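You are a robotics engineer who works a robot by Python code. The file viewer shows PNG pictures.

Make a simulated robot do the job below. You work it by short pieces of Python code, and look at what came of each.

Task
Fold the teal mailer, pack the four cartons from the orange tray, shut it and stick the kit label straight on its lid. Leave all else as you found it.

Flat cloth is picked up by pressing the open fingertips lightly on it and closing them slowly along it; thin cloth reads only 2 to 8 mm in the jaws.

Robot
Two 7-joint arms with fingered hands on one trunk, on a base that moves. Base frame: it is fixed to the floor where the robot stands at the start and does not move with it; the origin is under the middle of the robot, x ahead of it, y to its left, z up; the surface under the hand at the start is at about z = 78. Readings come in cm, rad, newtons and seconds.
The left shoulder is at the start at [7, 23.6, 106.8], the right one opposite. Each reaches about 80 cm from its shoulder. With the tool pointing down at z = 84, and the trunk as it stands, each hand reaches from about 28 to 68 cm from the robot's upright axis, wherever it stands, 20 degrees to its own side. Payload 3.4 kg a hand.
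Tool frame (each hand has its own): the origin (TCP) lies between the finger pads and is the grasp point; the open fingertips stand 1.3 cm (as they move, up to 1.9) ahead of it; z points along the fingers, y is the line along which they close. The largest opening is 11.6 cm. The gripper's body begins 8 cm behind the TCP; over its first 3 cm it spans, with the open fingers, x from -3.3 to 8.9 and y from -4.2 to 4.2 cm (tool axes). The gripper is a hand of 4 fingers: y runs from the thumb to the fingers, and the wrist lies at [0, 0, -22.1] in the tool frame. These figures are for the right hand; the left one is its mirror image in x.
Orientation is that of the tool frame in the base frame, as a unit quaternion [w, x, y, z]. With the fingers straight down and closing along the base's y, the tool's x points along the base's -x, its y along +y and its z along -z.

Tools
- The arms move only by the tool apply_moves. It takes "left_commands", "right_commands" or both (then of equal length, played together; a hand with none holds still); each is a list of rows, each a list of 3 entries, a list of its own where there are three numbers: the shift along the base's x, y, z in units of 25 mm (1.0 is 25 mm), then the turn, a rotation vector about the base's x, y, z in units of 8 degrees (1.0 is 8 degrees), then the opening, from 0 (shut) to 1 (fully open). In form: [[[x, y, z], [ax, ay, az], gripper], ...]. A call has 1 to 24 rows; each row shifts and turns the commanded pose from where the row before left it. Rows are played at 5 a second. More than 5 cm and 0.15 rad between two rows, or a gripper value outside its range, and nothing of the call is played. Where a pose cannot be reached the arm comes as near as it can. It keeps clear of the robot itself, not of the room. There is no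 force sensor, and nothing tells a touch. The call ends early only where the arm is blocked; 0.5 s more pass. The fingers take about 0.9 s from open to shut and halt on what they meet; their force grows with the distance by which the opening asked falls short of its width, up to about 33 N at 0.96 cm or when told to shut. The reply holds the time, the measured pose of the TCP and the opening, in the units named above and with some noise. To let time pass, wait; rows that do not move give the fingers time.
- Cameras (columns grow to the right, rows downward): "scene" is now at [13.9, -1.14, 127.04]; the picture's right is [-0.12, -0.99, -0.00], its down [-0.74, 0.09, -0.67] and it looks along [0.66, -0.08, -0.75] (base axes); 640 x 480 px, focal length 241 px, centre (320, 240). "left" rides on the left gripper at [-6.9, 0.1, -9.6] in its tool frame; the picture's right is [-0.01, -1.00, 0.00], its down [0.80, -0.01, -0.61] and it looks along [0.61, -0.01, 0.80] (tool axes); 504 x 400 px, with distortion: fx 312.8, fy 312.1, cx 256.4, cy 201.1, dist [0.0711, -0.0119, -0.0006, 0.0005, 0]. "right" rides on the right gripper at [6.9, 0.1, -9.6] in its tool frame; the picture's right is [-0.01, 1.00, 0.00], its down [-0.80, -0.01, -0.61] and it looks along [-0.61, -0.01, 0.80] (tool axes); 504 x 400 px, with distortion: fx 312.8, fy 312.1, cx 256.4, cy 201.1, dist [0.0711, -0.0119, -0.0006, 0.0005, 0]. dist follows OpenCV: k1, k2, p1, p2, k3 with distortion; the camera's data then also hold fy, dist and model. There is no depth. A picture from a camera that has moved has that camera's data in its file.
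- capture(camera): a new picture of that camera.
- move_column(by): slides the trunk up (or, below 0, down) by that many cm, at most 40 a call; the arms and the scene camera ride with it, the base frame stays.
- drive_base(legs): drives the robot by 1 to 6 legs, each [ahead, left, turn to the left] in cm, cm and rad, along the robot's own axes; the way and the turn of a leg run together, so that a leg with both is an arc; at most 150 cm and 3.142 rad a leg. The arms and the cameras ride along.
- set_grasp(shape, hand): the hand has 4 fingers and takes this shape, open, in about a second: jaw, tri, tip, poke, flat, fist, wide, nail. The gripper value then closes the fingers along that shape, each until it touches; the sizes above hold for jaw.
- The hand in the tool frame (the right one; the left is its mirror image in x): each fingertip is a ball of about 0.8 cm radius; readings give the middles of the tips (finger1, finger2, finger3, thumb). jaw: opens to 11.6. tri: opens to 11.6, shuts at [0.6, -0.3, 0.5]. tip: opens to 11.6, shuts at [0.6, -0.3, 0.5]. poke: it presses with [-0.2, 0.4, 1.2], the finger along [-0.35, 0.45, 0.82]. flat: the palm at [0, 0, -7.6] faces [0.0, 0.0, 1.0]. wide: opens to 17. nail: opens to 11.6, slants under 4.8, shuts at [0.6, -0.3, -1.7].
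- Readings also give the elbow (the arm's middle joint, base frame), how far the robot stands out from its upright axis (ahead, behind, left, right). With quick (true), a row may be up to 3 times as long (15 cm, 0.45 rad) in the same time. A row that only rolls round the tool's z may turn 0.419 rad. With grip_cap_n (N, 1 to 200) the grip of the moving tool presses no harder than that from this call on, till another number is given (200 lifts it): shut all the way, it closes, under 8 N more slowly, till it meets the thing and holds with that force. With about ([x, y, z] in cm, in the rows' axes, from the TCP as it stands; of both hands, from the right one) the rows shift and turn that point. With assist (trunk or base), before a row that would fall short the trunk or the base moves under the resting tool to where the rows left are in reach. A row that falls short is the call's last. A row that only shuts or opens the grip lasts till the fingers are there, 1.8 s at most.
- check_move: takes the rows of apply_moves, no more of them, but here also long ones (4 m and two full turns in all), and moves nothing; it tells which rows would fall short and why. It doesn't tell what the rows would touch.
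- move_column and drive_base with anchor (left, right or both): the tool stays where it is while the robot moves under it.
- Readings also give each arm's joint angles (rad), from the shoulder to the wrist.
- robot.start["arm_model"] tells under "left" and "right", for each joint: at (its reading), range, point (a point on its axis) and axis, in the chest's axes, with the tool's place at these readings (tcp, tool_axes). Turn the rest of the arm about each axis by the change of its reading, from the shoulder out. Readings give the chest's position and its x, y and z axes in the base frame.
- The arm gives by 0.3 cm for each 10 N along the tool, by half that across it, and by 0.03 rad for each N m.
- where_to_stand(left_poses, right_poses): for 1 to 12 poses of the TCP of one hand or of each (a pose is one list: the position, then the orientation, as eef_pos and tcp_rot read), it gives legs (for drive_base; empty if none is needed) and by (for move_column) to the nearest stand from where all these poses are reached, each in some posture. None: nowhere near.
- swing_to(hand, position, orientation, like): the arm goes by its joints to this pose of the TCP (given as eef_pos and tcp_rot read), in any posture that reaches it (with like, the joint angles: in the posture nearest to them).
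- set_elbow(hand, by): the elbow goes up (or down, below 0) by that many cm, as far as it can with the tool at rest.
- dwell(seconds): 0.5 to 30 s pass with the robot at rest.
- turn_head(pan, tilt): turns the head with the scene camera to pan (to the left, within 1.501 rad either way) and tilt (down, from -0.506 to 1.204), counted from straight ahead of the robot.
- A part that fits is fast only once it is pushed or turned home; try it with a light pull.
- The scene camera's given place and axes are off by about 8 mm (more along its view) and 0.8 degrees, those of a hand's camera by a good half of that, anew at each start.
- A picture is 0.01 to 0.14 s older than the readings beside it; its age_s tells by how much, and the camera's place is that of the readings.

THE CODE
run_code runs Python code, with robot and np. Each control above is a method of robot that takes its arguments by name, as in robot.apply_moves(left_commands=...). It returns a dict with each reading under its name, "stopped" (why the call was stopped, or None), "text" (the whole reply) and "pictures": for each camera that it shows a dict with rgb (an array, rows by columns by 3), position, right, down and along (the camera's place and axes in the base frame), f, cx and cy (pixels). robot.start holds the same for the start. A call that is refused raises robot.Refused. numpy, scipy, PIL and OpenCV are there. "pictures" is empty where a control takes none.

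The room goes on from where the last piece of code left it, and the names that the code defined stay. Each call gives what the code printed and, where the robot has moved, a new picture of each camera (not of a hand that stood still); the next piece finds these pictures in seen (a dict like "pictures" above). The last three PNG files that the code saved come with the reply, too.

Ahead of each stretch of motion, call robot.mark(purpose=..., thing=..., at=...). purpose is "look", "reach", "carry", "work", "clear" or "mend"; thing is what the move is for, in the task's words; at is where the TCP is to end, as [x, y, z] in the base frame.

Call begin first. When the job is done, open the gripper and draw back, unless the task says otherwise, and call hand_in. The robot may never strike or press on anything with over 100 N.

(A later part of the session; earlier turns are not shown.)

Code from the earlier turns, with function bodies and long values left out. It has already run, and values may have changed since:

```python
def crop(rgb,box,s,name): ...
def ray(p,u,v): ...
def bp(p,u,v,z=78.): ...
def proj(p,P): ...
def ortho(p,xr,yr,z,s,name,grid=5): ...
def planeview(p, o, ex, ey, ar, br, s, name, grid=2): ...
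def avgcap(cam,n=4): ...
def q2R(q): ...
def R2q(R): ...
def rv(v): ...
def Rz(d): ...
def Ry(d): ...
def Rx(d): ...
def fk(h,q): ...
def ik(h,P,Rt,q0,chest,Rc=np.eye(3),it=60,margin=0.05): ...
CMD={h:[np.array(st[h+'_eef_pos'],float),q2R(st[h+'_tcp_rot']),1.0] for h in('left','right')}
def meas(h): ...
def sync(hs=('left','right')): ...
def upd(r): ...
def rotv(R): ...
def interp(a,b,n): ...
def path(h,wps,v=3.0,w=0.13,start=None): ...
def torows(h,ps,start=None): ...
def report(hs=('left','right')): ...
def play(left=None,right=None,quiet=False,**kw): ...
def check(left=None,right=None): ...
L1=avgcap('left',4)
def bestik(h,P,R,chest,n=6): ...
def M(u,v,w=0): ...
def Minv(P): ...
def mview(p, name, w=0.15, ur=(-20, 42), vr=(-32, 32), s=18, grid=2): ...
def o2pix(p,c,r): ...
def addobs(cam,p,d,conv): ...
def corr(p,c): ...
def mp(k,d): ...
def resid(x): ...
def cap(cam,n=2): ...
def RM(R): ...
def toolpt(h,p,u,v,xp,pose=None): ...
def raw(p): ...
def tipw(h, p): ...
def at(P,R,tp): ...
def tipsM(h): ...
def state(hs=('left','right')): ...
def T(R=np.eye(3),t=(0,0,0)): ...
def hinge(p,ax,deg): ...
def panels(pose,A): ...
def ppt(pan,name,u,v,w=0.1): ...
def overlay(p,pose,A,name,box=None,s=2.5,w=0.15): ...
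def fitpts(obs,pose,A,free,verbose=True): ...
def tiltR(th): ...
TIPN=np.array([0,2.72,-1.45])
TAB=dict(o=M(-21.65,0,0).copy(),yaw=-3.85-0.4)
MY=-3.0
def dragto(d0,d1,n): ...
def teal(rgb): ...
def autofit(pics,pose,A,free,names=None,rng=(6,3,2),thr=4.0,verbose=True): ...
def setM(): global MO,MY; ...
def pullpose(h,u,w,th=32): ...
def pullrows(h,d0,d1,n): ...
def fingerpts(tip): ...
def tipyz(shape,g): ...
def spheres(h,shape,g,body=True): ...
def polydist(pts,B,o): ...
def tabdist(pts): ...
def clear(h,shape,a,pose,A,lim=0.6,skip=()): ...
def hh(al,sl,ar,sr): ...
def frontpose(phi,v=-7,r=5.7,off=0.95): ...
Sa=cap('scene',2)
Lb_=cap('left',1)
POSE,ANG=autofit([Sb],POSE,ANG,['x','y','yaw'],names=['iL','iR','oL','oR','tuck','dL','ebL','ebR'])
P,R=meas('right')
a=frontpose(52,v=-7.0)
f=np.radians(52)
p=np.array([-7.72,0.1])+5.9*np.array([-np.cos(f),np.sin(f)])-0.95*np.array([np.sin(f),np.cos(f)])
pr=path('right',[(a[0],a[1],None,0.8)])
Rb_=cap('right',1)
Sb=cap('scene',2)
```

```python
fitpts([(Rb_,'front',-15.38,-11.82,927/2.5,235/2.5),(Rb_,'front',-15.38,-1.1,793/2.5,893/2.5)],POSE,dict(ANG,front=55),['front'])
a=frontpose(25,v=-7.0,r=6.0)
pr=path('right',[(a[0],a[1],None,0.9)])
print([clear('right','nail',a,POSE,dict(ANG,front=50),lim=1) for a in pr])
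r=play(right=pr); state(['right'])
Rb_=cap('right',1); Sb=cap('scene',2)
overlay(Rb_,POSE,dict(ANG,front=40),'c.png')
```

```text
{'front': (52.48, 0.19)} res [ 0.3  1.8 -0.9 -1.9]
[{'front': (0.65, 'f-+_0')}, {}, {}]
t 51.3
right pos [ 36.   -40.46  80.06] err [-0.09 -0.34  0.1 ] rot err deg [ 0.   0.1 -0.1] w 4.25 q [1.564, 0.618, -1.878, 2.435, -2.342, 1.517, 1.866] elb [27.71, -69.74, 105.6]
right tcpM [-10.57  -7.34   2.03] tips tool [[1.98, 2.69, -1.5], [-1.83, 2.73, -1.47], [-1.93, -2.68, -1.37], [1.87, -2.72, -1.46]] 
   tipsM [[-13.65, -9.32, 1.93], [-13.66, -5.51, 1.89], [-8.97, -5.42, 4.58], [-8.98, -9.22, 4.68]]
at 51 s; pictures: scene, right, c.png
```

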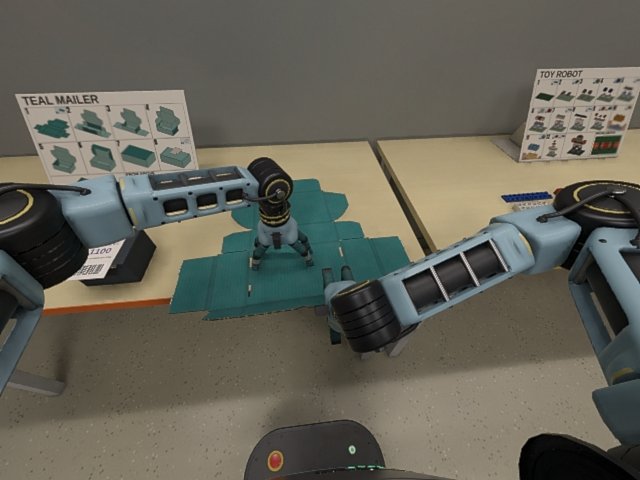

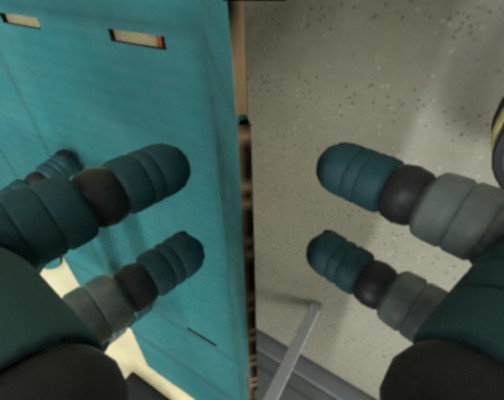

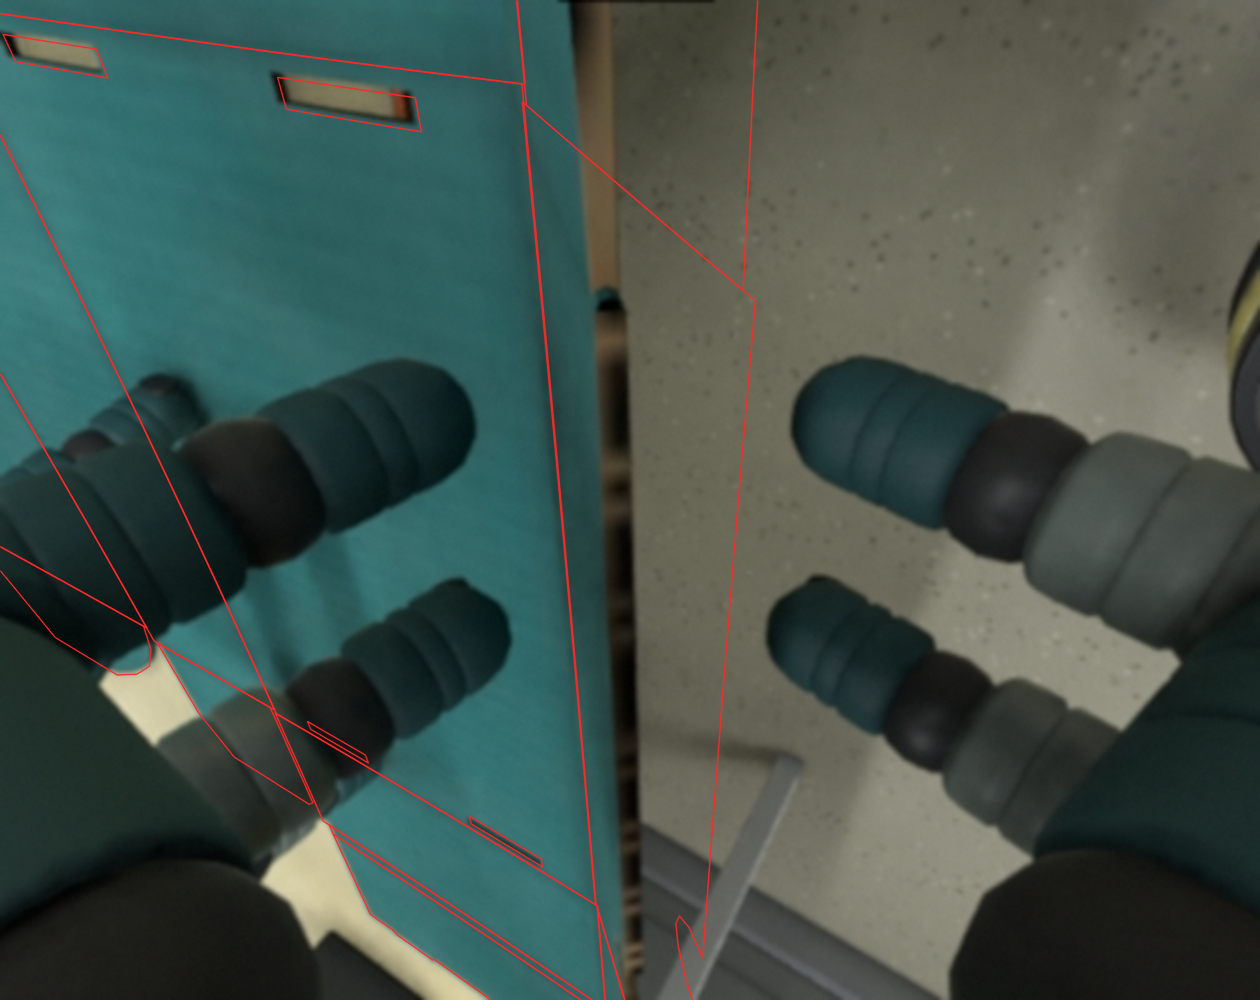

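```python
fitpts([(Rb_,'front',-15.38,-11.82,608/2.5,305/2.5)],POSE,dict(ANG,front=50),['front'])
def frontpose(phi,v=-7.6,r=5.9,off=0.95):
    f=np.radians(phi); th=np.interp(phi,[0,40,90,130,170],[36,28,14,8,8]); R=tiltR(th)
    p=np.array([-7.72,0.1])+r*np.array([-np.cos(f),np.sin(f)])-off*np.array([np.sin(f),np.cos(f)])
    return [at(M(p[0],v,p[1]),R,TIPN),R,0.36]
Pl_,Rl_=meas('left')
for phi in(90,115,130,150,165): print(phi,clear('right','nail',frontpose(phi),POSE,dict(ANG,front=phi)),hh([Pl_,Rl_,1],'jaw',frontpose(phi),'nail'),clear('left','jaw',[Pl_,Rl_,1],POSE,dict(ANG,front=phi),skip=['base'],lim=2))
pl=path('left',[(CMD['left'][0]+[0,0,-0.5],None,None,0.25)])
pr=[frontpose(p) for p in np.linspace(38,150,12)]
robot.mark(purpose='work',thing='front wall of the teal mailer',at=[float(v) for v in pr[-1][0]])
r=play(left=pl,right=pr); state()
Sa=cap('scene',2);Ra_=cap('right',1)
overlay(Sa,POSE,dict(ANG,front=150),'a.png',(140,170,460,370),4); overlay(Ra_,POSE,dict(ANG,front=150),'c.png')
```

```text
{'front': (48.7, 0.14)} res [0.1 5. ]
90 {'front': (0.04, 'f-+_0')} (3.9, 'f+-_5', 'f--_1') {'back': (1.51, 'f-+_0'), 'oL': (1.19, 'f++_0'), 'table': (0.08, 'f-+_0')}
115 {'front': (0.04, 'f++_0')} (2.3, 'f+-_5', 'f--_0') {'back': (1.51, 'f-+_0'), 'oL': (1.19, 'f++_0'), 'table': (0.08, 'f-+_0')}
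130 {'front': (0.04, 'f-+_0')} (1.8, 'f+-_5', 'f--_0') {'back': (1.51, 'f-+_0'), 'oL': (1.19, 'f++_0'), 'table': (0.08, 'f-+_0')}
150 {'front': (0.04, 'f++_0')} (1.7, 'f--_5', 'f--_3') {'front': (1.06, 'f+-_3'), 'back': (1.51, 'f-+_0'), 'oL': (1.19, 'f++_0'), 'table': (0.08, 'f-+_0')}
165 {'front': (0.04, 'f-+_0')} (1.4, 'f--_4', 'f--_2') {'front': (0.35, 'f+-_1'), 'back': (1.51, 'f-+_0'), 'efL': (1.93, 'f++_1'), 'oL': (1.19, 'f++_0'), 'table': (0.08, 'f-+_0')}
t 54.4
left pos [ 49.92 -30.03  79.35] err [ 0.08 -0.28  0.82] rot err deg [-0.1 -0.5  0.3] w 11.49 q [1.621, 0.291, -1.815, 1.386, -1.484, 1.349, -0.494] elb [35.02, -3.91, 107.81]
right pos [ 45.86 -41.04  81.28] err [-0.51 -0.14  0.43] rot err deg [0.5 0.1 0.3] w 4.17 q [1.581, 0.545, -1.698, 1.791, -1.714, 1.396, 1.213] elb [28.77, -68.08, 107.08]
left tcpM [3.16 3.33 1.32] tips tool [[-1.9, 6.77, 0.37], [1.88, 6.67, 0.47], [1.94, -6.66, 0.4], [-1.93, -6.61, 0.39]] 
   tipsM [[5.39, 10.0, 0.95], [1.61, 10.09, 0.82], [0.91, -3.23, 0.92], [4.78, -3.36, 0.96]]
right tcpM [-0.7  -7.75  3.25] tips tool [[1.92, 2.59, -1.7], [-1.86, 2.69, -1.57], [-1.93, -2.68, -1.37], [1.87, -2.72, -1.46]] 
   tipsM [[-3.48, -9.69, 4.56], [-3.59, -5.91, 4.45], [1.76, -5.82, 4.99], [1.81, -9.62, 5.05]]
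at 54 s; pictures: scene, right, a.png, c.png
```

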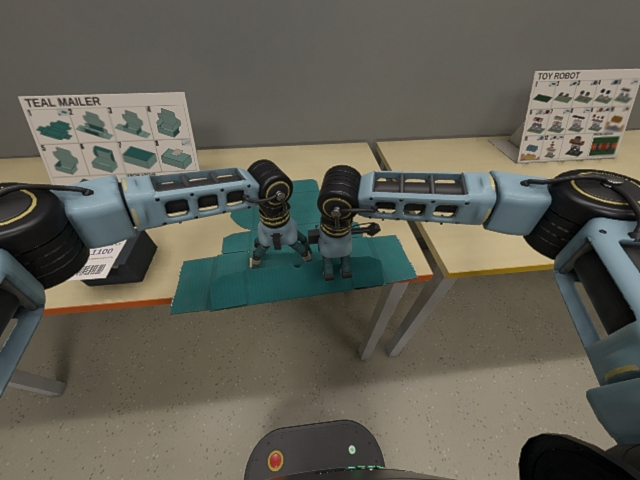

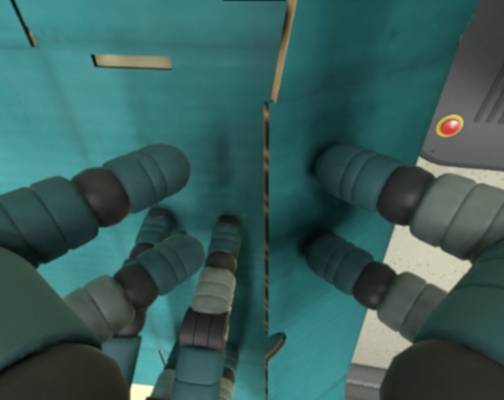

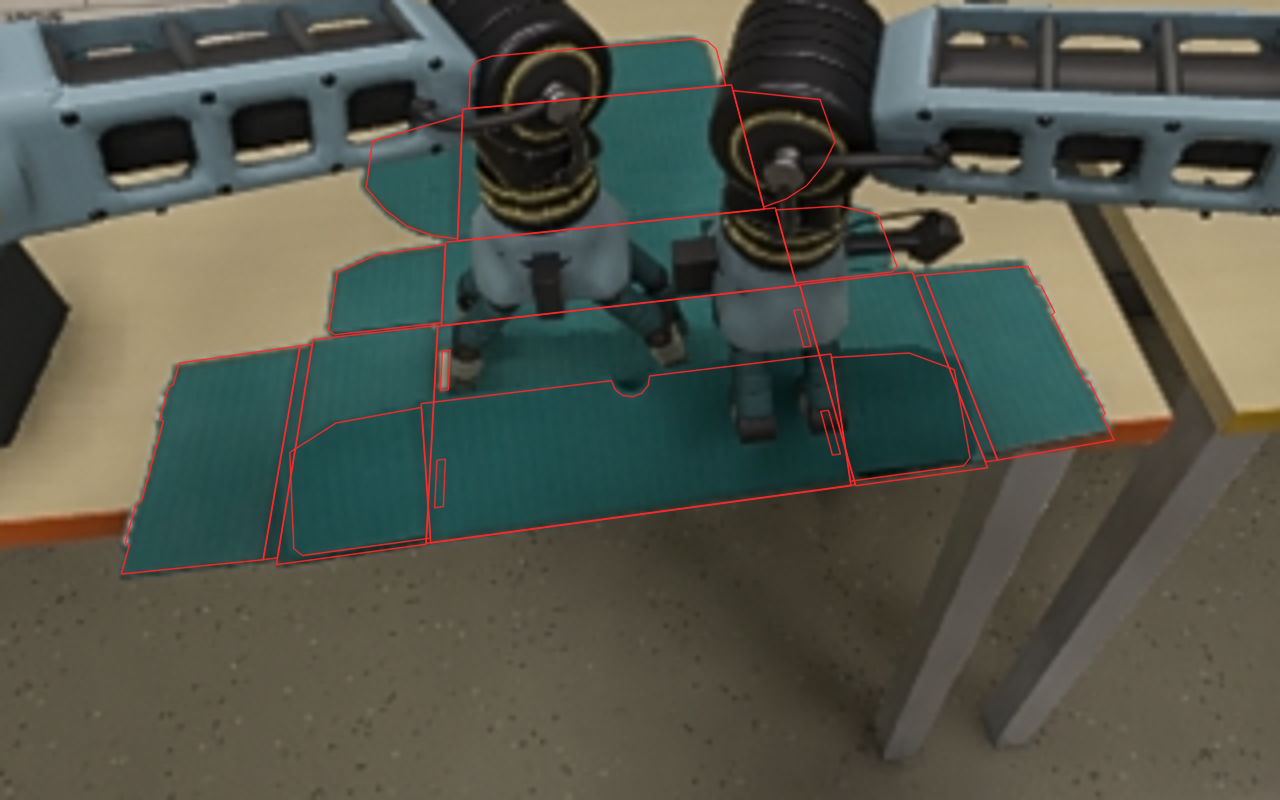

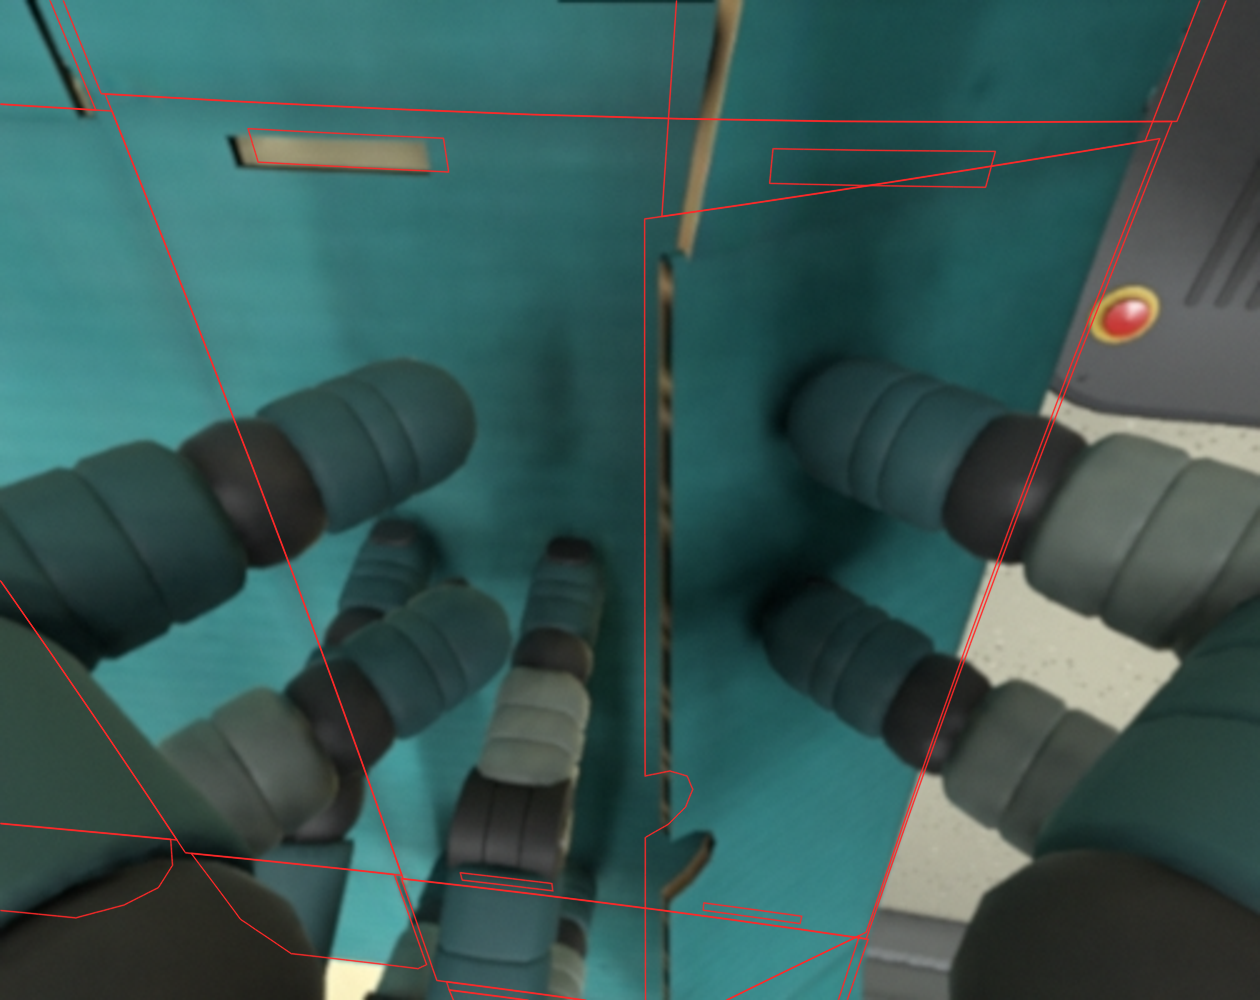

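```python
POSE,ANG=fitpts([(Ra_,'front',-15.38,-11.82,665/2.5,258/2.5),(Ra_,'front',-15.38,-1.1,665/2.5,832/2.5),(Ra_,'base',5.6,-11.2,240/2.5,165/2.5),(Ra_,'base',2.5,-11.2,430/2.5,172/2.5),(Ra_,'base',5.6,-11.68,230/2.5,135/2.5),(Sa,'iL',-7.09,28.01,140+122/4-.4,170+575/4-.4),(Sa,'iR',7.09,-28.01,140+1025/4-.4,170+263/4-.4)],POSE,dict(ANG,front=142),['x','y','yaw','front']); setM()
pr=[frontpose(p) for p in (135,120,105,90,75,66)]
r=play(right=pr); state(['right'])
Rb_=cap('right',1); Sb=cap('scene',2)
overlay(Rb_,POSE,dict(ANG,front=80),'c.png')
```

```text
{'x': (46.92, 0.04), 'y': (-33.26, 0.02), 'yaw': (-0.41, 0.2), 'front': (140.7, 0.37)} res [ 1.2 -0.3 -0.5 -0.5  0.1  0.6 -0.7  1.  -0.3 -0.5 -0.1  0.1 -0.5 -0.4]
t 56.2
right pos [ 38.64 -40.99  82.9 ] err [-0.29 -0.19  0.16] rot err deg [-0.   0.1 -0. ] w 4.23 q [1.625, 0.668, -1.74, 2.271, -1.99, 1.44, 1.593] elb [26.8, -70.67, 107.61]
right tcpM [-8.22 -7.79  4.87] tips tool [[1.81, 2.78, -1.49], [-1.87, 2.64, -1.5], [-1.93, -2.68, -1.37], [1.87, -2.72, -1.46]] 
   tipsM [[-11.35, -9.6, 5.29], [-11.22, -5.92, 5.34], [-6.2, -5.86, 7.1], [-6.19, -9.66, 7.19]]
at 56 s; pictures: scene, right, c.png
```

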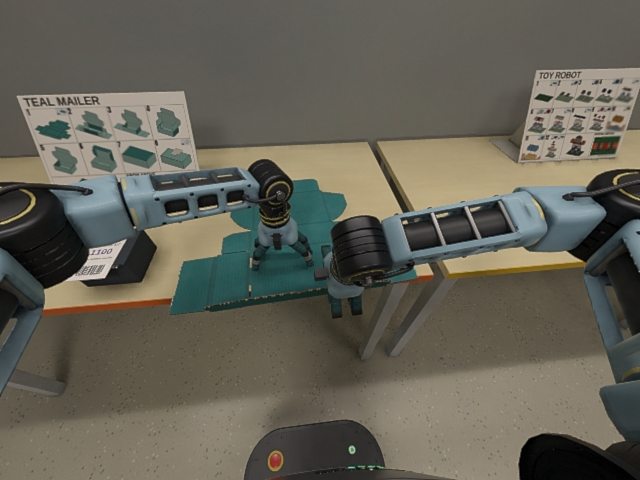

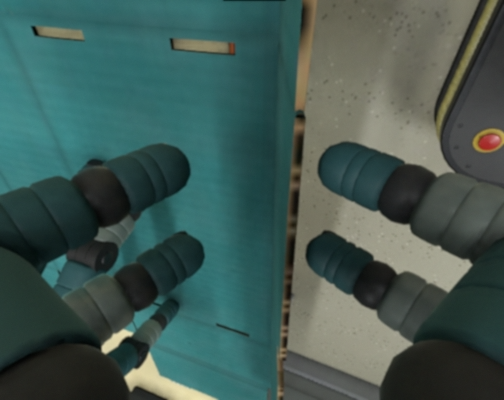

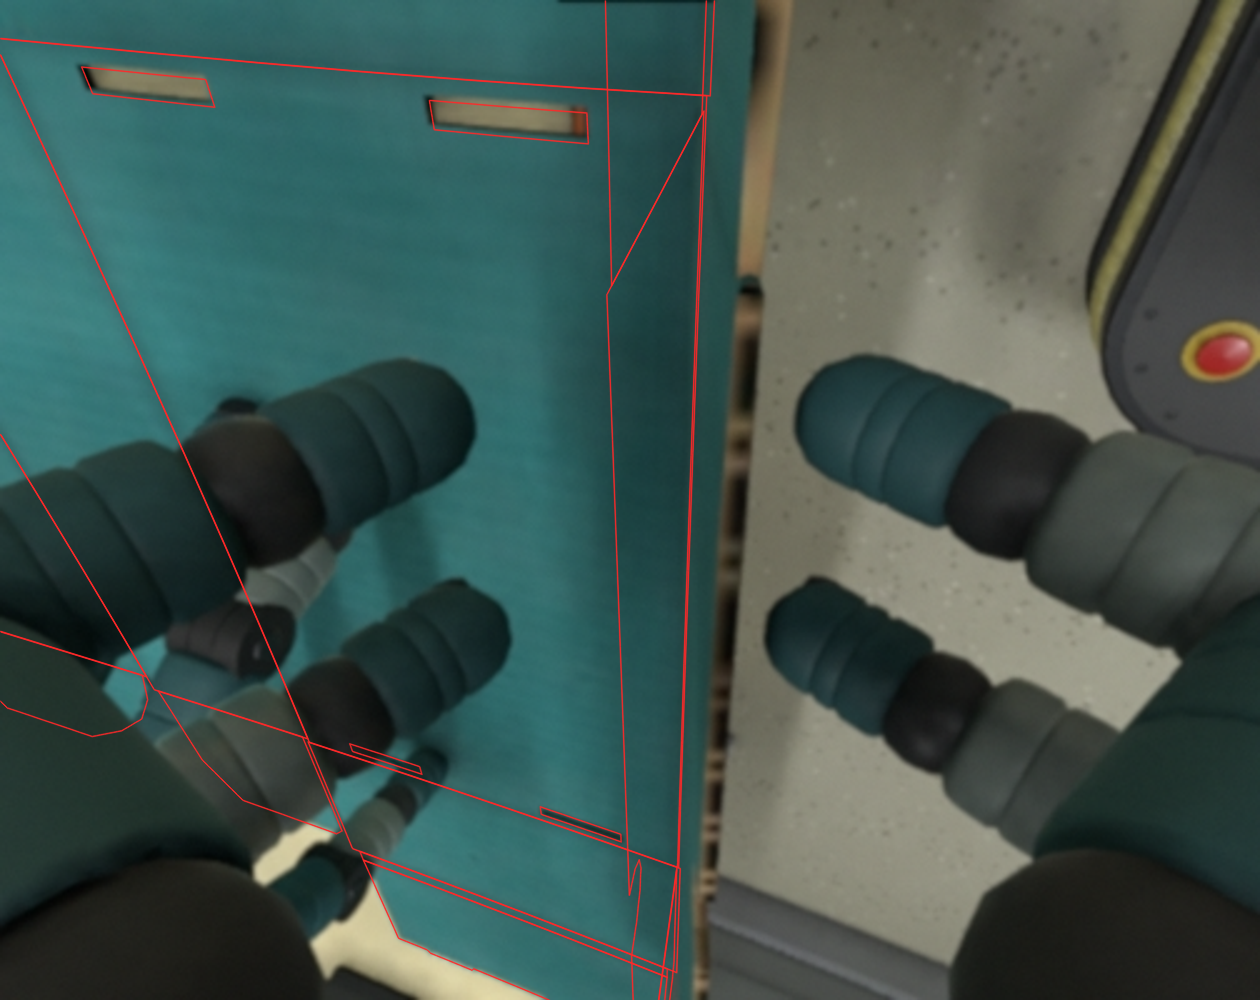

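```python
POSE,ANG=fitpts([(Rb_,'front',-15.38,-11.82,749/2.5,290/2.5),(Rb_,'base',5.6,-11.2,92/2.5,94/2.5),(Rb_,'base',2.5,-11.2,213/2.5,104/2.5),(Rb_,'base',-2.5,-11.2,433/2.5,126/2.5),(Rb_,'base',-5.6,-11.2,587/2.5,138/2.5),(Rb_,'base',-4.05,11.44,581/2.5,824/2.5),(Sa,'iL',-7.09,28.01,140+122/4-.4,170+575/4-.4),(Sa,'iR',7.09,-28.01,140+1025/4-.4,170+263/4-.4)],POSE,dict(ANG,front=70),['x','y','yaw','front']); setM()
overlay(Sb,POSE,ANG,'a.png',(140,170,460,370),4)
print([Minv(TAB['o']+Rz(TAB['yaw'])@[0,v,0]).round(2) for v in(-28,0,28)])
crop(Ra_['rgb'],(220,0,340,140),8,'b.png')
crop(L1['rgb'][::-1,::-1].copy(),(230,45,385,125),9,'c.png')
```

```text
{'x': (46.91, 0.03), 'y': (-33.28, 0.02), 'yaw': (-0.19, 0.13), 'front': (70.66, 0.27)} res [ 0.   0.   0.2 -0.8  0.4  0.2 -0.1 -0.1 -0.2  0.4  0.  -1.   0.   0.6 -0.7 -0.7]
[array([ -6.79, -27.68,   0.  ]), array([-4.81,  0.25,  0.  ]), array([-2.83, 28.18,  0.  ])]
at 56 s; pictures: a.png, b.png, c.png
```

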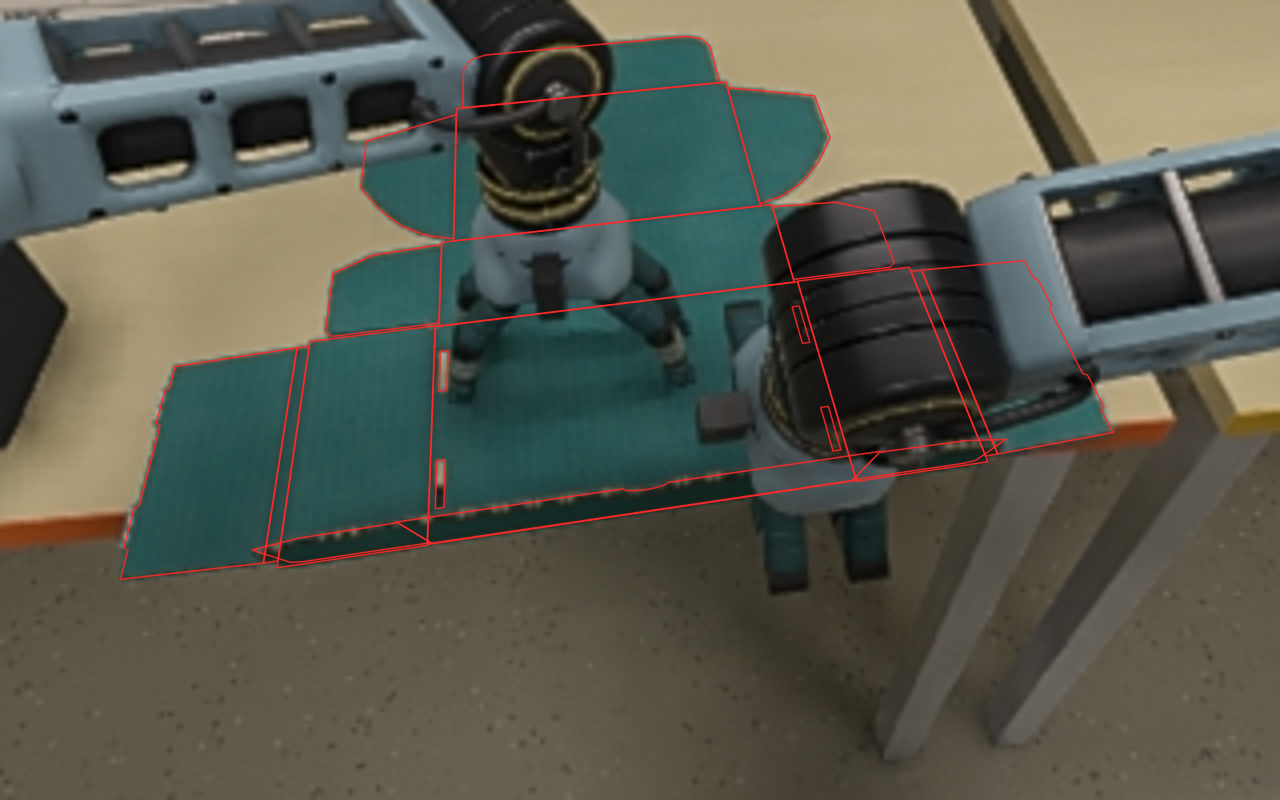

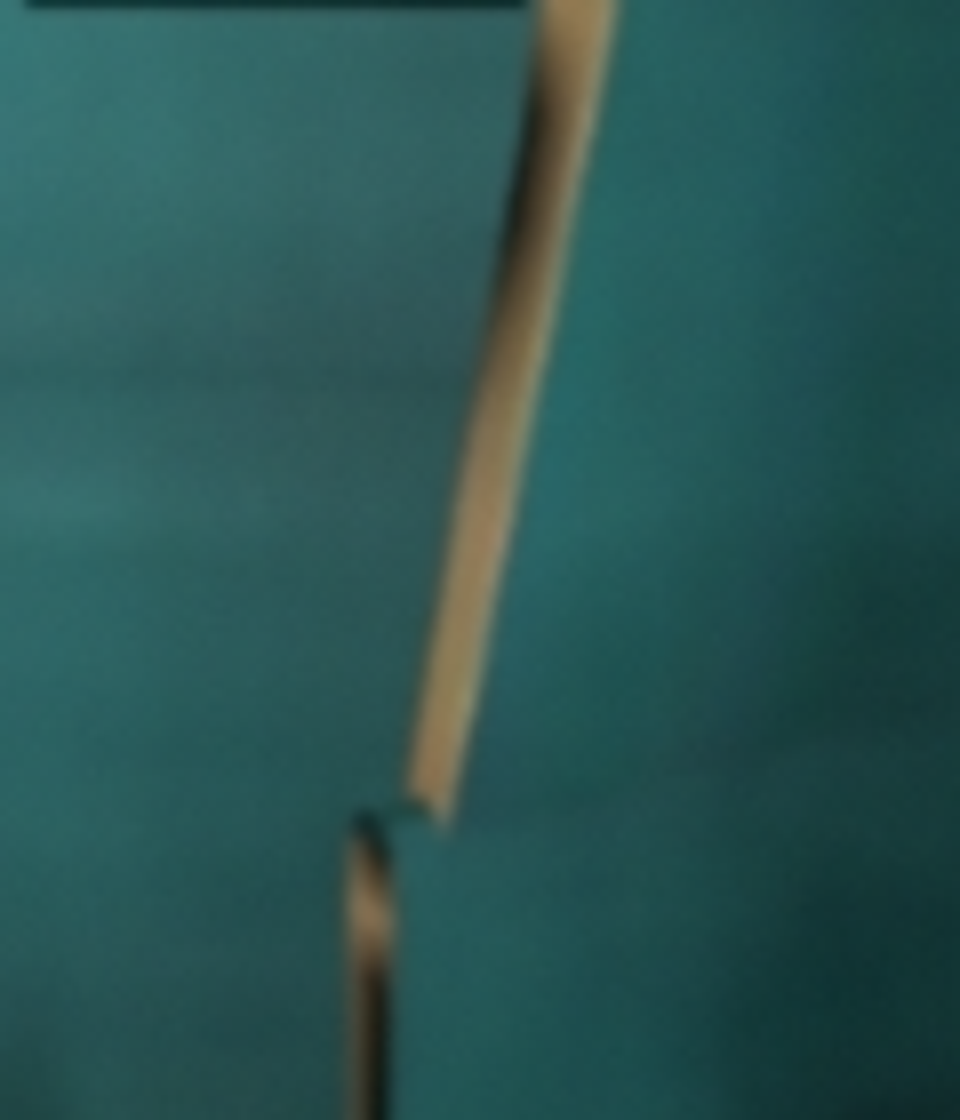

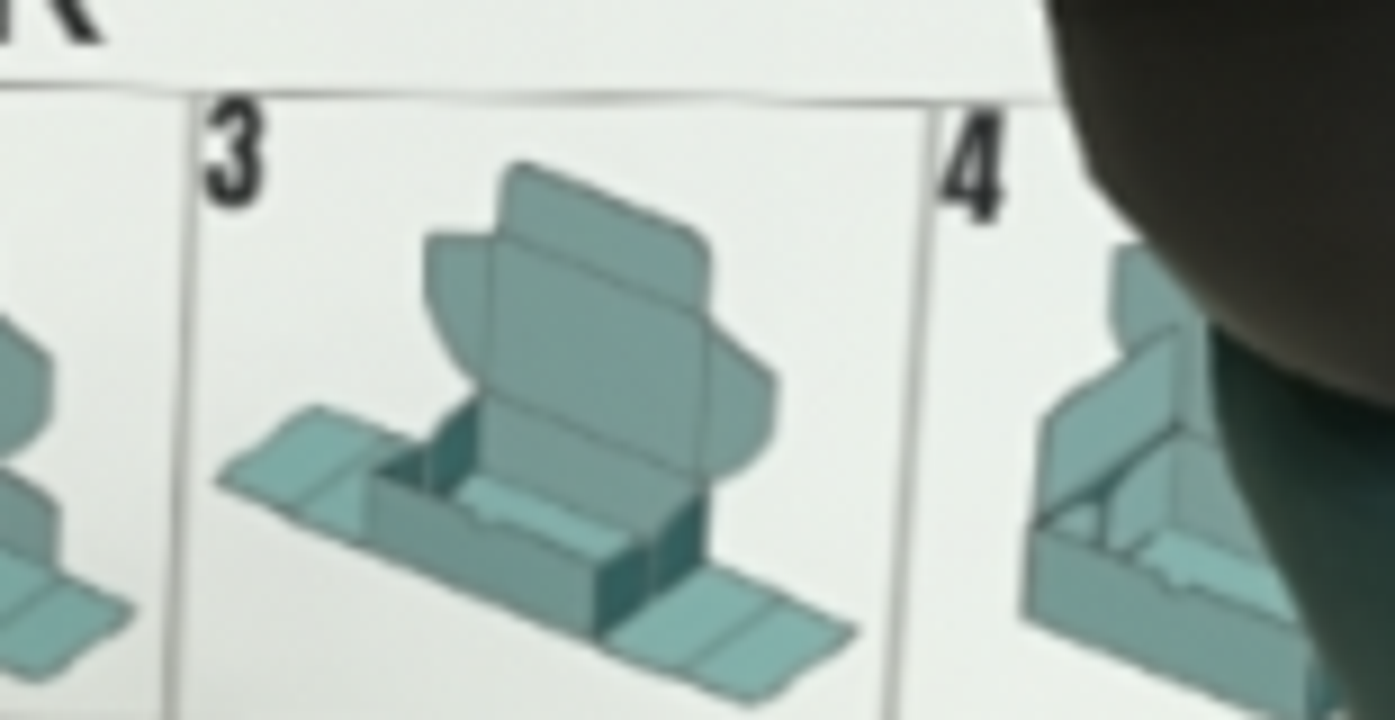

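```python
def pushpose(h,shape,g,R,tip,pose,A,panel,u,v,side=-1,extra=0.0):
    "put tool point tip against the panel's outer (side=-1) face at flat coords u,v; shift out until nothing of the hand penetrates it"
    B,o=panels(pose,A)[panel]; n=side*B[:3,2]; P=at((B@[u,v,0.1,1])[:3]+n*0.93,R,tip)
    c,r,lab=spheres(h,shape,g)
    for it in range(40):
        W=P+c@R.T; d=polydist(W,B,o)-r; sgn=(W-(B@[u,v,0.1,1])[:3])@n
        d=np.where((sgn<0)&(d<0),-(np.abs(sgn)+r),d)
        if d.min()>-0.02: break
        P=P+n*min(0.3,-d.min())
    return [P-n*extra,R,g]
def dens(ps,start,v=2.5,w=0.14):
    out=[];a=start
    for b in ps:
        n=max(1,int(np.ceil(max(np.linalg.norm(b[0]-a[0])/v,np.linalg.norm(rotv(b[1]@a[1].T))/w)-1e-6))); out+=interp(a,b,n); a=b
    return out
HOLDm=[*meas('left'),1.0]
TFL=np.array([-1.9,-2.72,-1.45])
def earR(e):
    R=tiltR(np.interp(e,[0,140],[16,22]))@Rz(-np.interp(e,[0,40,140],[-10,-5,58]))
    wall=np.interp(e,[0,30,90,140],[70.7,74,70.7,58]); A=dict(ANG,front=wall,efR=e)
    return pushpose('right','nail',0.36,R,TFL,POSE,A,'efR',-7.72-5.0,-11.82-5.3),A
for e in(0,20,45,70,90,115,140):
    a,A=earR(e); print(e,Minv(a[0]).round(1),clear('right','nail',a,POSE,A,lim=1.5),hh(HOLDm,'jaw',a,'nail'),clear('left','jaw',HOLDm,POSE,A,skip=['base','back','oL'],lim=2))
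a0=earR(0)[0]; cur=CMD['right']
wp=[[cur[0]+Rz(MY)@[-0.6,-1.5,3.6],cur[1],0.36],[a0[0]+Rz(MY)@[-1.3,1.0,3.6],a0[1],0.36],[a0[0]+Rz(MY)@[-0.7,0,0.1],a0[1],0.36]]
pr=dens(wp,cur,v=1.9)
print([ (k,c) for k,c in enumerate(clear('right','nail',a,POSE,ANG) for a in pr) if c])
pr2=dens([earR(e)[0] for e in np.linspace(10,140,13)],pr[-1])
print(len(pr),len(pr2)); check(right=pr+pr2)
```

```text
0 [-14.8 -18.5   1.6] {'efR': (-0.01, 'f--_3')} (17.0, 'f+-_5', 'f--_5') {'table': (-0.02, 'f++_0')}
20 [-12.2 -19.2   2.5] {'efR': (-0.01, 'f--_3')} (16.2, 'f+-_5', 'f--_5') {'table': (-0.02, 'f++_0')}
45 [ -9.1 -18.7   3.3] {'efR': (-0.0, 'f--_2')} (14.3, 'f+-_5', 'f--_4') {'table': (-0.02, 'f++_0')}
70 [ -6.7 -17.8   4.1] {'efR': (-0.01, 'f--_2')} (11.7, 'f+-_5', 'f--_5') {'table': (-0.02, 'f++_0')}
90 [ -5.4 -16.3   4.7] {'efR': (-0.0, 'f--_2')} (9.4, 'f+-_5', 'f--_5') {'table': (-0.02, 'f++_0')}
115 [ -5.2 -14.    5.3] {'efR': (-0.0, 'f--_2')} (7.4, 'f+-_5', 'f--_5') {'table': (-0.02, 'f++_0')}
140 [ -6.2 -11.7   5.3] {'front': (0.85, 'f-+_0'), 'efR': (-0.0, 'f--_2')} (6.8, 'palm', 'f+-_5') {'table': (-0.02, 'f++_0')}
[(0, {'front': (0.31, 'f-+_0')}), (1, {'front': (0.24, 'f-+_0')}), (11, {'efR': (0.51, 'f--_4')})]
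12 13
right 25 rows: right hand would fall short: row 8, 9, 10 (row 8: joint 4 at its end (1 is at the shoulder); short by 1.7 cm and 0.017 rad; another posture of the arm reaches the last pose; with assist the robot looks for a place from which the rows are in reach)
right fingertips at the last pose, as now bent (base frame): [[40.1, -48.4, 84.8], [37.1, -46.4, 83.7], [39.8, -41.8, 84.7], [42.8, -43.9, 85.9]]
at 56 s; pictures: scene
```

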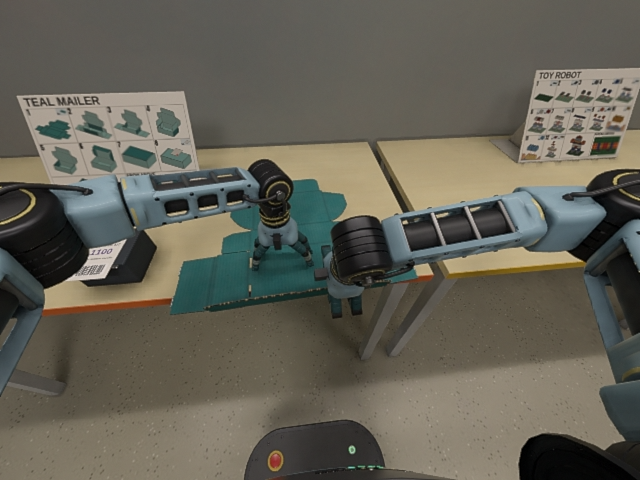

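```python
def earR(e):
    R=tiltR(np.interp(e,[0,60,140],[7,18,22]))@Rz(-np.interp(e,[0,140],[-48,62]))
    wall=np.interp(e,[0,30,90,140],[70.7,74,70.7,60]); A=dict(ANG,front=wall,efR=e)
    return pushpose('right','nail',0.36,R,TFL,POSE,A,'efR',-7.72-5.3,-11.82-5.3),A
for e in(0,20,45,70,90,115,140):
    a,A=earR(e); print(e,Minv(a[0]).round(1),clear('right','nail',a,POSE,A,lim=1.5),hh(HOLDm,'jaw',a,'nail'))
a0=earR(0)[0]; cur=CMD['right']
R1=tiltR(14)@Rz(8)
wp=[[cur[0]+Rz(MY)@[-0.9,-1.5,3.6],R1,0.36],[a0[0]+Rz(MY)@[-0.8,1.0,3.4],a0[1],0.36],[a0[0]+Rz(MY)@[-0.6,0,0.1],a0[1],0.36]]
pr=dens(wp,cur,v=1.9)
print([ (k,c) for k,c in enumerate(clear('right','nail',a,POSE,ANG) for a in pr) if c])
pr2=dens([earR(e)[0] for e in np.linspace(8,140,16)],pr[-1],w=0.149)
print(len(pr),len(pr2)); check(right=pr+pr2)
```

```text
0 [-14.6 -16.4   2.5] {'efR': (-0.0, 'f--_2')} (16.9, 'f+-_5', 'box')
20 [-12.3 -17.6   3.1] {'efR': (-0.01, 'f--_2')} (16.2, 'f+-_2', 'f--_0')
45 [ -9.4 -18.    3.7] {'efR': (-0.01, 'f--_2')} (14.4, 'f+-_3', 'f--_0')
70 [ -7.  -17.2   4.4] {'efR': (-0.01, 'f--_2')} (11.8, 'f+-_5', 'f--_3')
90 [ -5.7 -16.    4.9] {'efR': (-0.0, 'f--_2')} (9.5, 'f+-_5', 'f--_4')
115 [ -5.3 -13.9   5.5] {'efR': (-0.01, 'f--_2')} (7.5, 'f+-_6', 'f--_5')
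140 [ -5.8 -11.7   5.6] {'front': (1.26, 'f-+_0'), 'efR': (0.0, 'f--_1')} (6.5, 'palm', 'f+-_5')
[(0, {'front': (0.26, 'f-+_0')}), (1, {'front': (0.3, 'f-+_0')}), (10, {'efR': (0.5, 'f--_3')})]
11 16
right 27 rows: every row is in reach
right fingertips at the last pose, as now bent (base frame): [[40.7, -48.4, 85.2], [37.5, -46.6, 84.0], [39.9, -41.8, 84.9], [43.0, -43.6, 86.2]]
at 56 s; pictures: scene
```

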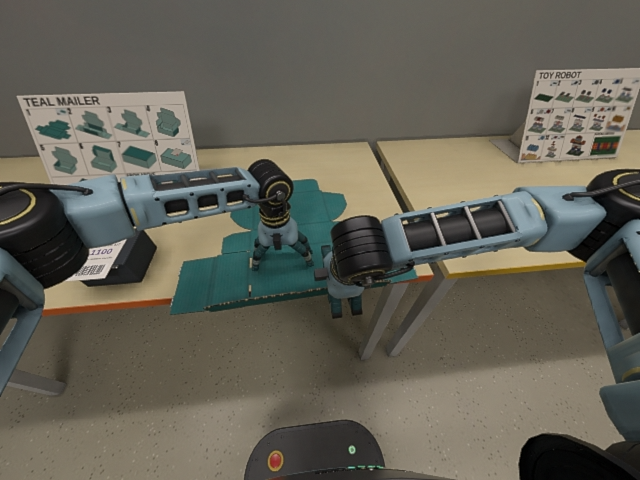

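```python
wp[0][0]=wp[0][0]+Rz(MY)@[-0.3,0,0]
pr=dens(wp,cur,v=1.9)
robot.mark(purpose='work',thing='right front ear of the teal mailer',at=[float(v) for v in pr2[-1][0]])
r=play(right=pr+pr2[:11]); state(['right'])
a,A=earR(96)
Sa=cap('scene',2);Ra_=cap('right',1); La_=cap('left',1)
overlay(Sa,POSE,A,'a.png',(140,170,460,370),4); overlay(Ra_,POSE,A,'c.png')
```

```text
t 61.3
right pos [ 41.1  -49.16  83.19] err [-0.28 -0.37  0.08] rot err deg [ 0.   0.  -0.2] w 4.24 q [1.681, 0.963, -1.782, 2.278, -1.941, 1.34, 0.834] elb [21.33, -76.74, 108.07]
right tcpM [ -5.75 -15.9    5.16] tips tool [[1.81, 2.78, -1.49], [-1.87, 2.64, -1.5], [-1.93, -2.68, -1.37], [1.87, -2.72, -1.46]] 
   tipsM [[-7.8, -18.78, 6.01], [-9.28, -15.44, 5.49], [-4.81, -12.95, 6.96], [-3.17, -16.31, 7.64]]
at 61 s; pictures: scene, right, a.png, c.png
```

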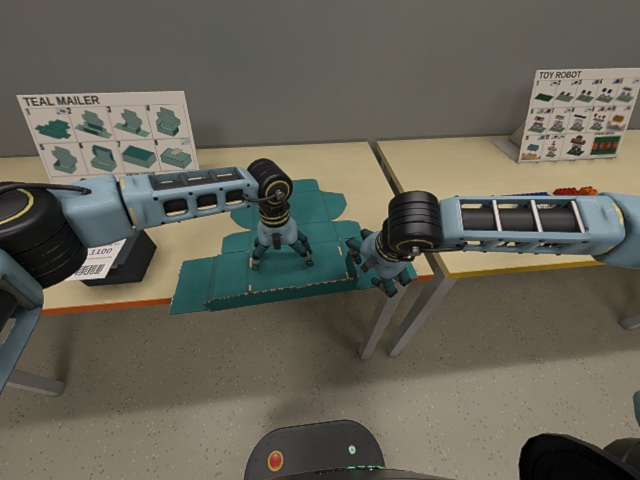

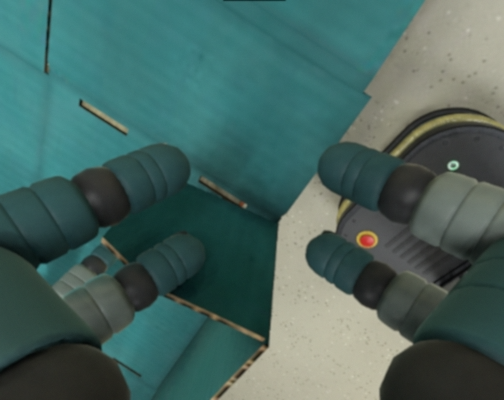

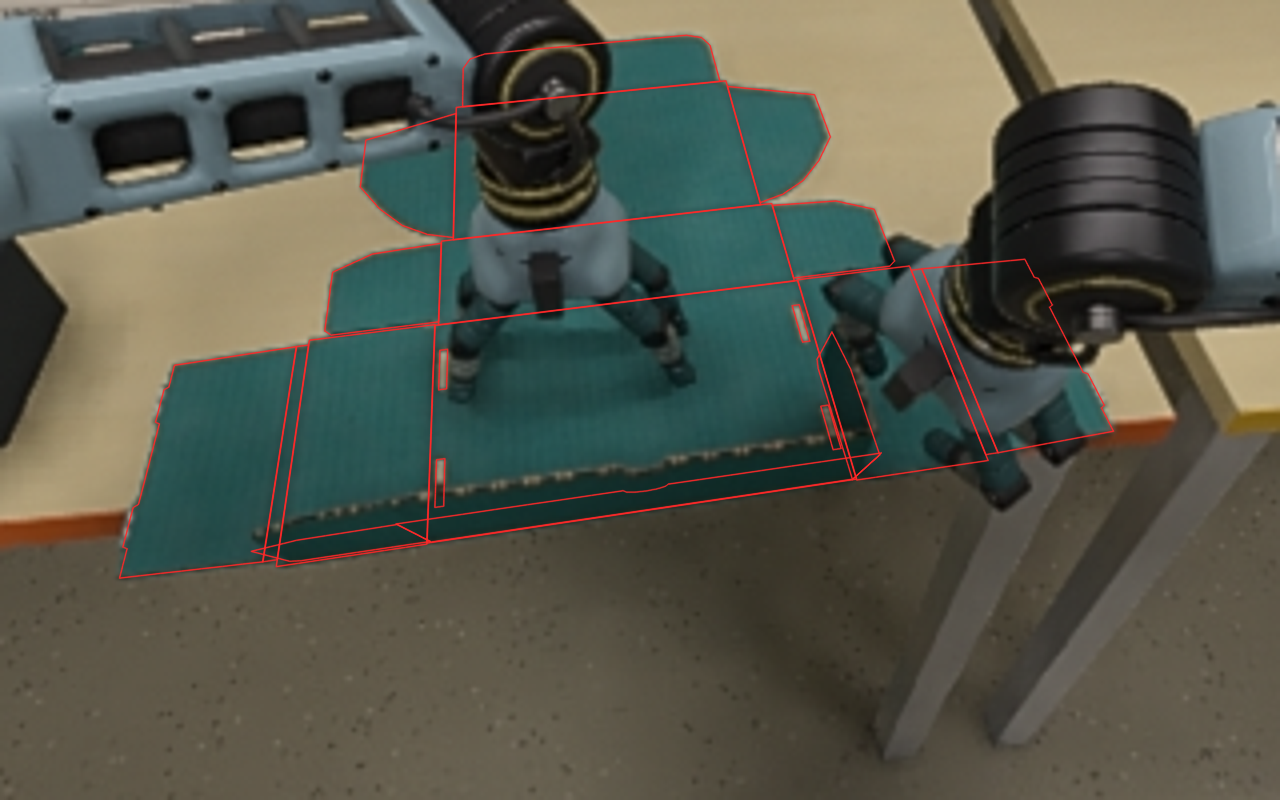

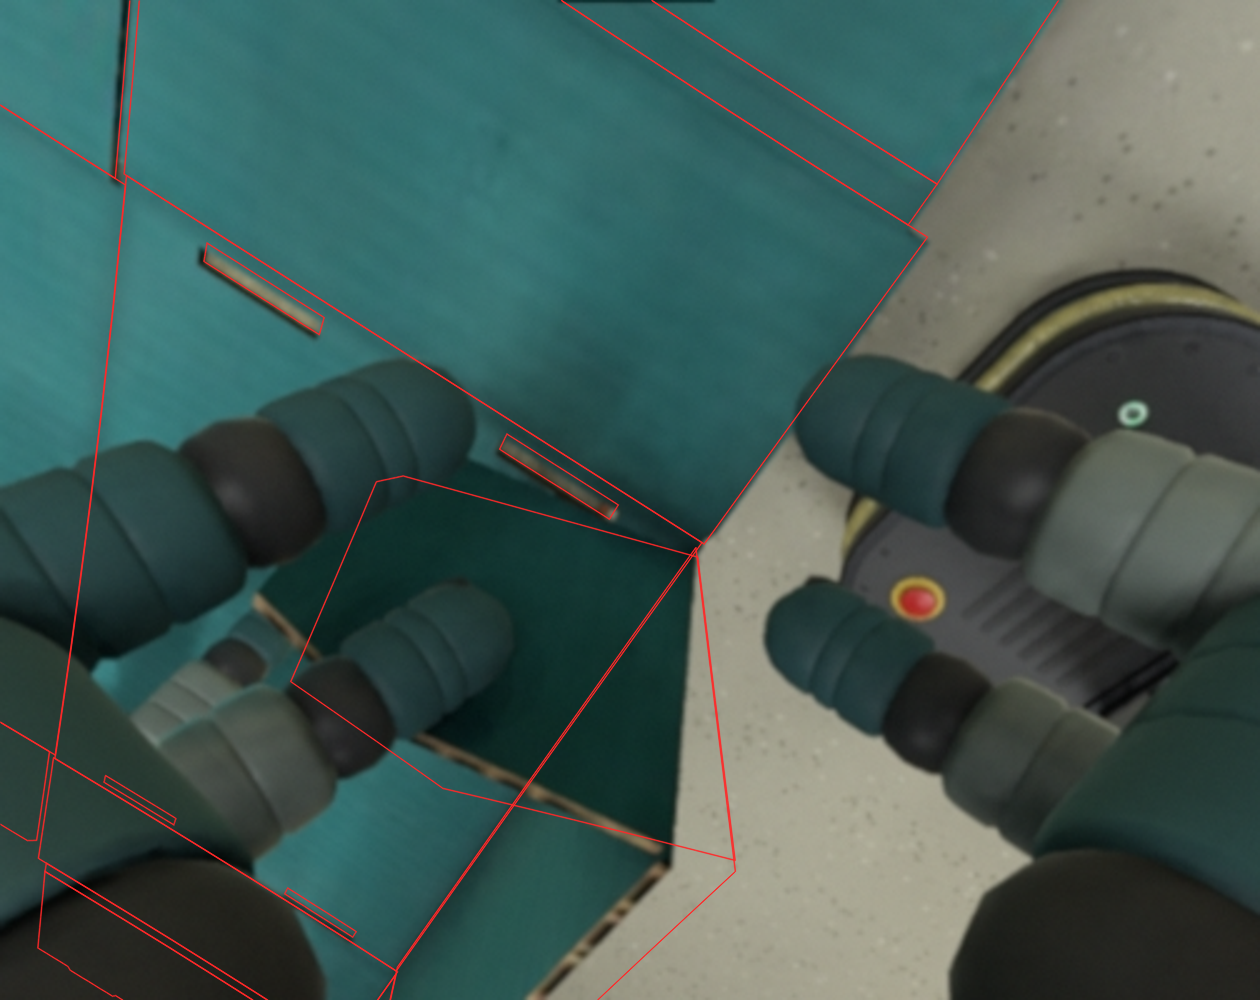

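```python
_,A=fitpts([(Ra_,'front',-15.38,-11.82,664/2.5,866/2.5),(Ra_,'efR',-13.58,-19.04,257/2.5,598/2.5)],POSE,A,['front','efR'])
def earR2(e):
    R=tiltR(np.interp(e,[90,145],[19,20]))@Rz(-np.interp(e,[0,140],[-48,62]))
    wall=np.interp(e,[92,145],[79,66]); A=dict(ANG,front=wall,efR=e)
    return pushpose('right','nail',0.36,R,TFL,POSE,A,'efR',-7.72-np.interp(e,[92,115],[5.6,5.0]),-11.82-np.interp(e,[92,115],[4.3,5.0])),A
pr=dens([earR2(e)[0] for e in np.linspace(102,143,6)],CMD['right'],w=0.149)
a,A=earR2(143); print(clear('right','nail',a,POSE,A,lim=1.5))
r=play(right=pr); state(['right'])
Sa=cap('scene',2);Ra_=cap('right',1)
overlay(Sa,POSE,A,'a.png',(140,170,460,370),4); overlay(Ra_,POSE,A,'c.png')
```

```text
{'front': (78.93, 0.32), 'efR': (95.44, 0.65)} res [ 0.1 -8.1  1.6  0.1]
{'front': (1.1, 'f-+_0'), 'efR': (-0.0, 'f--_2')}
t 63.1
right pos [ 41.39 -45.39  83.02] err [-0.21 -0.33 -0.03] rot err deg [0.3 0.1 0.2] w 4.24 q [1.719, 0.812, -1.82, 2.231, -1.925, 1.328, 0.335] elb [24.54, -73.91, 109.27]
right tcpM [ -5.48 -12.13   4.99] tips tool [[1.81, 2.78, -1.49], [-1.87, 2.64, -1.5], [-1.93, -2.68, -1.37], [1.87, -2.72, -1.46]] 
   tipsM [[-5.7, -15.44, 6.48], [-8.7, -13.59, 5.41], [-6.37, -8.86, 6.14], [-3.22, -10.61, 7.37]]
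at 63 s; pictures: scene, right, a.png, c.png
```

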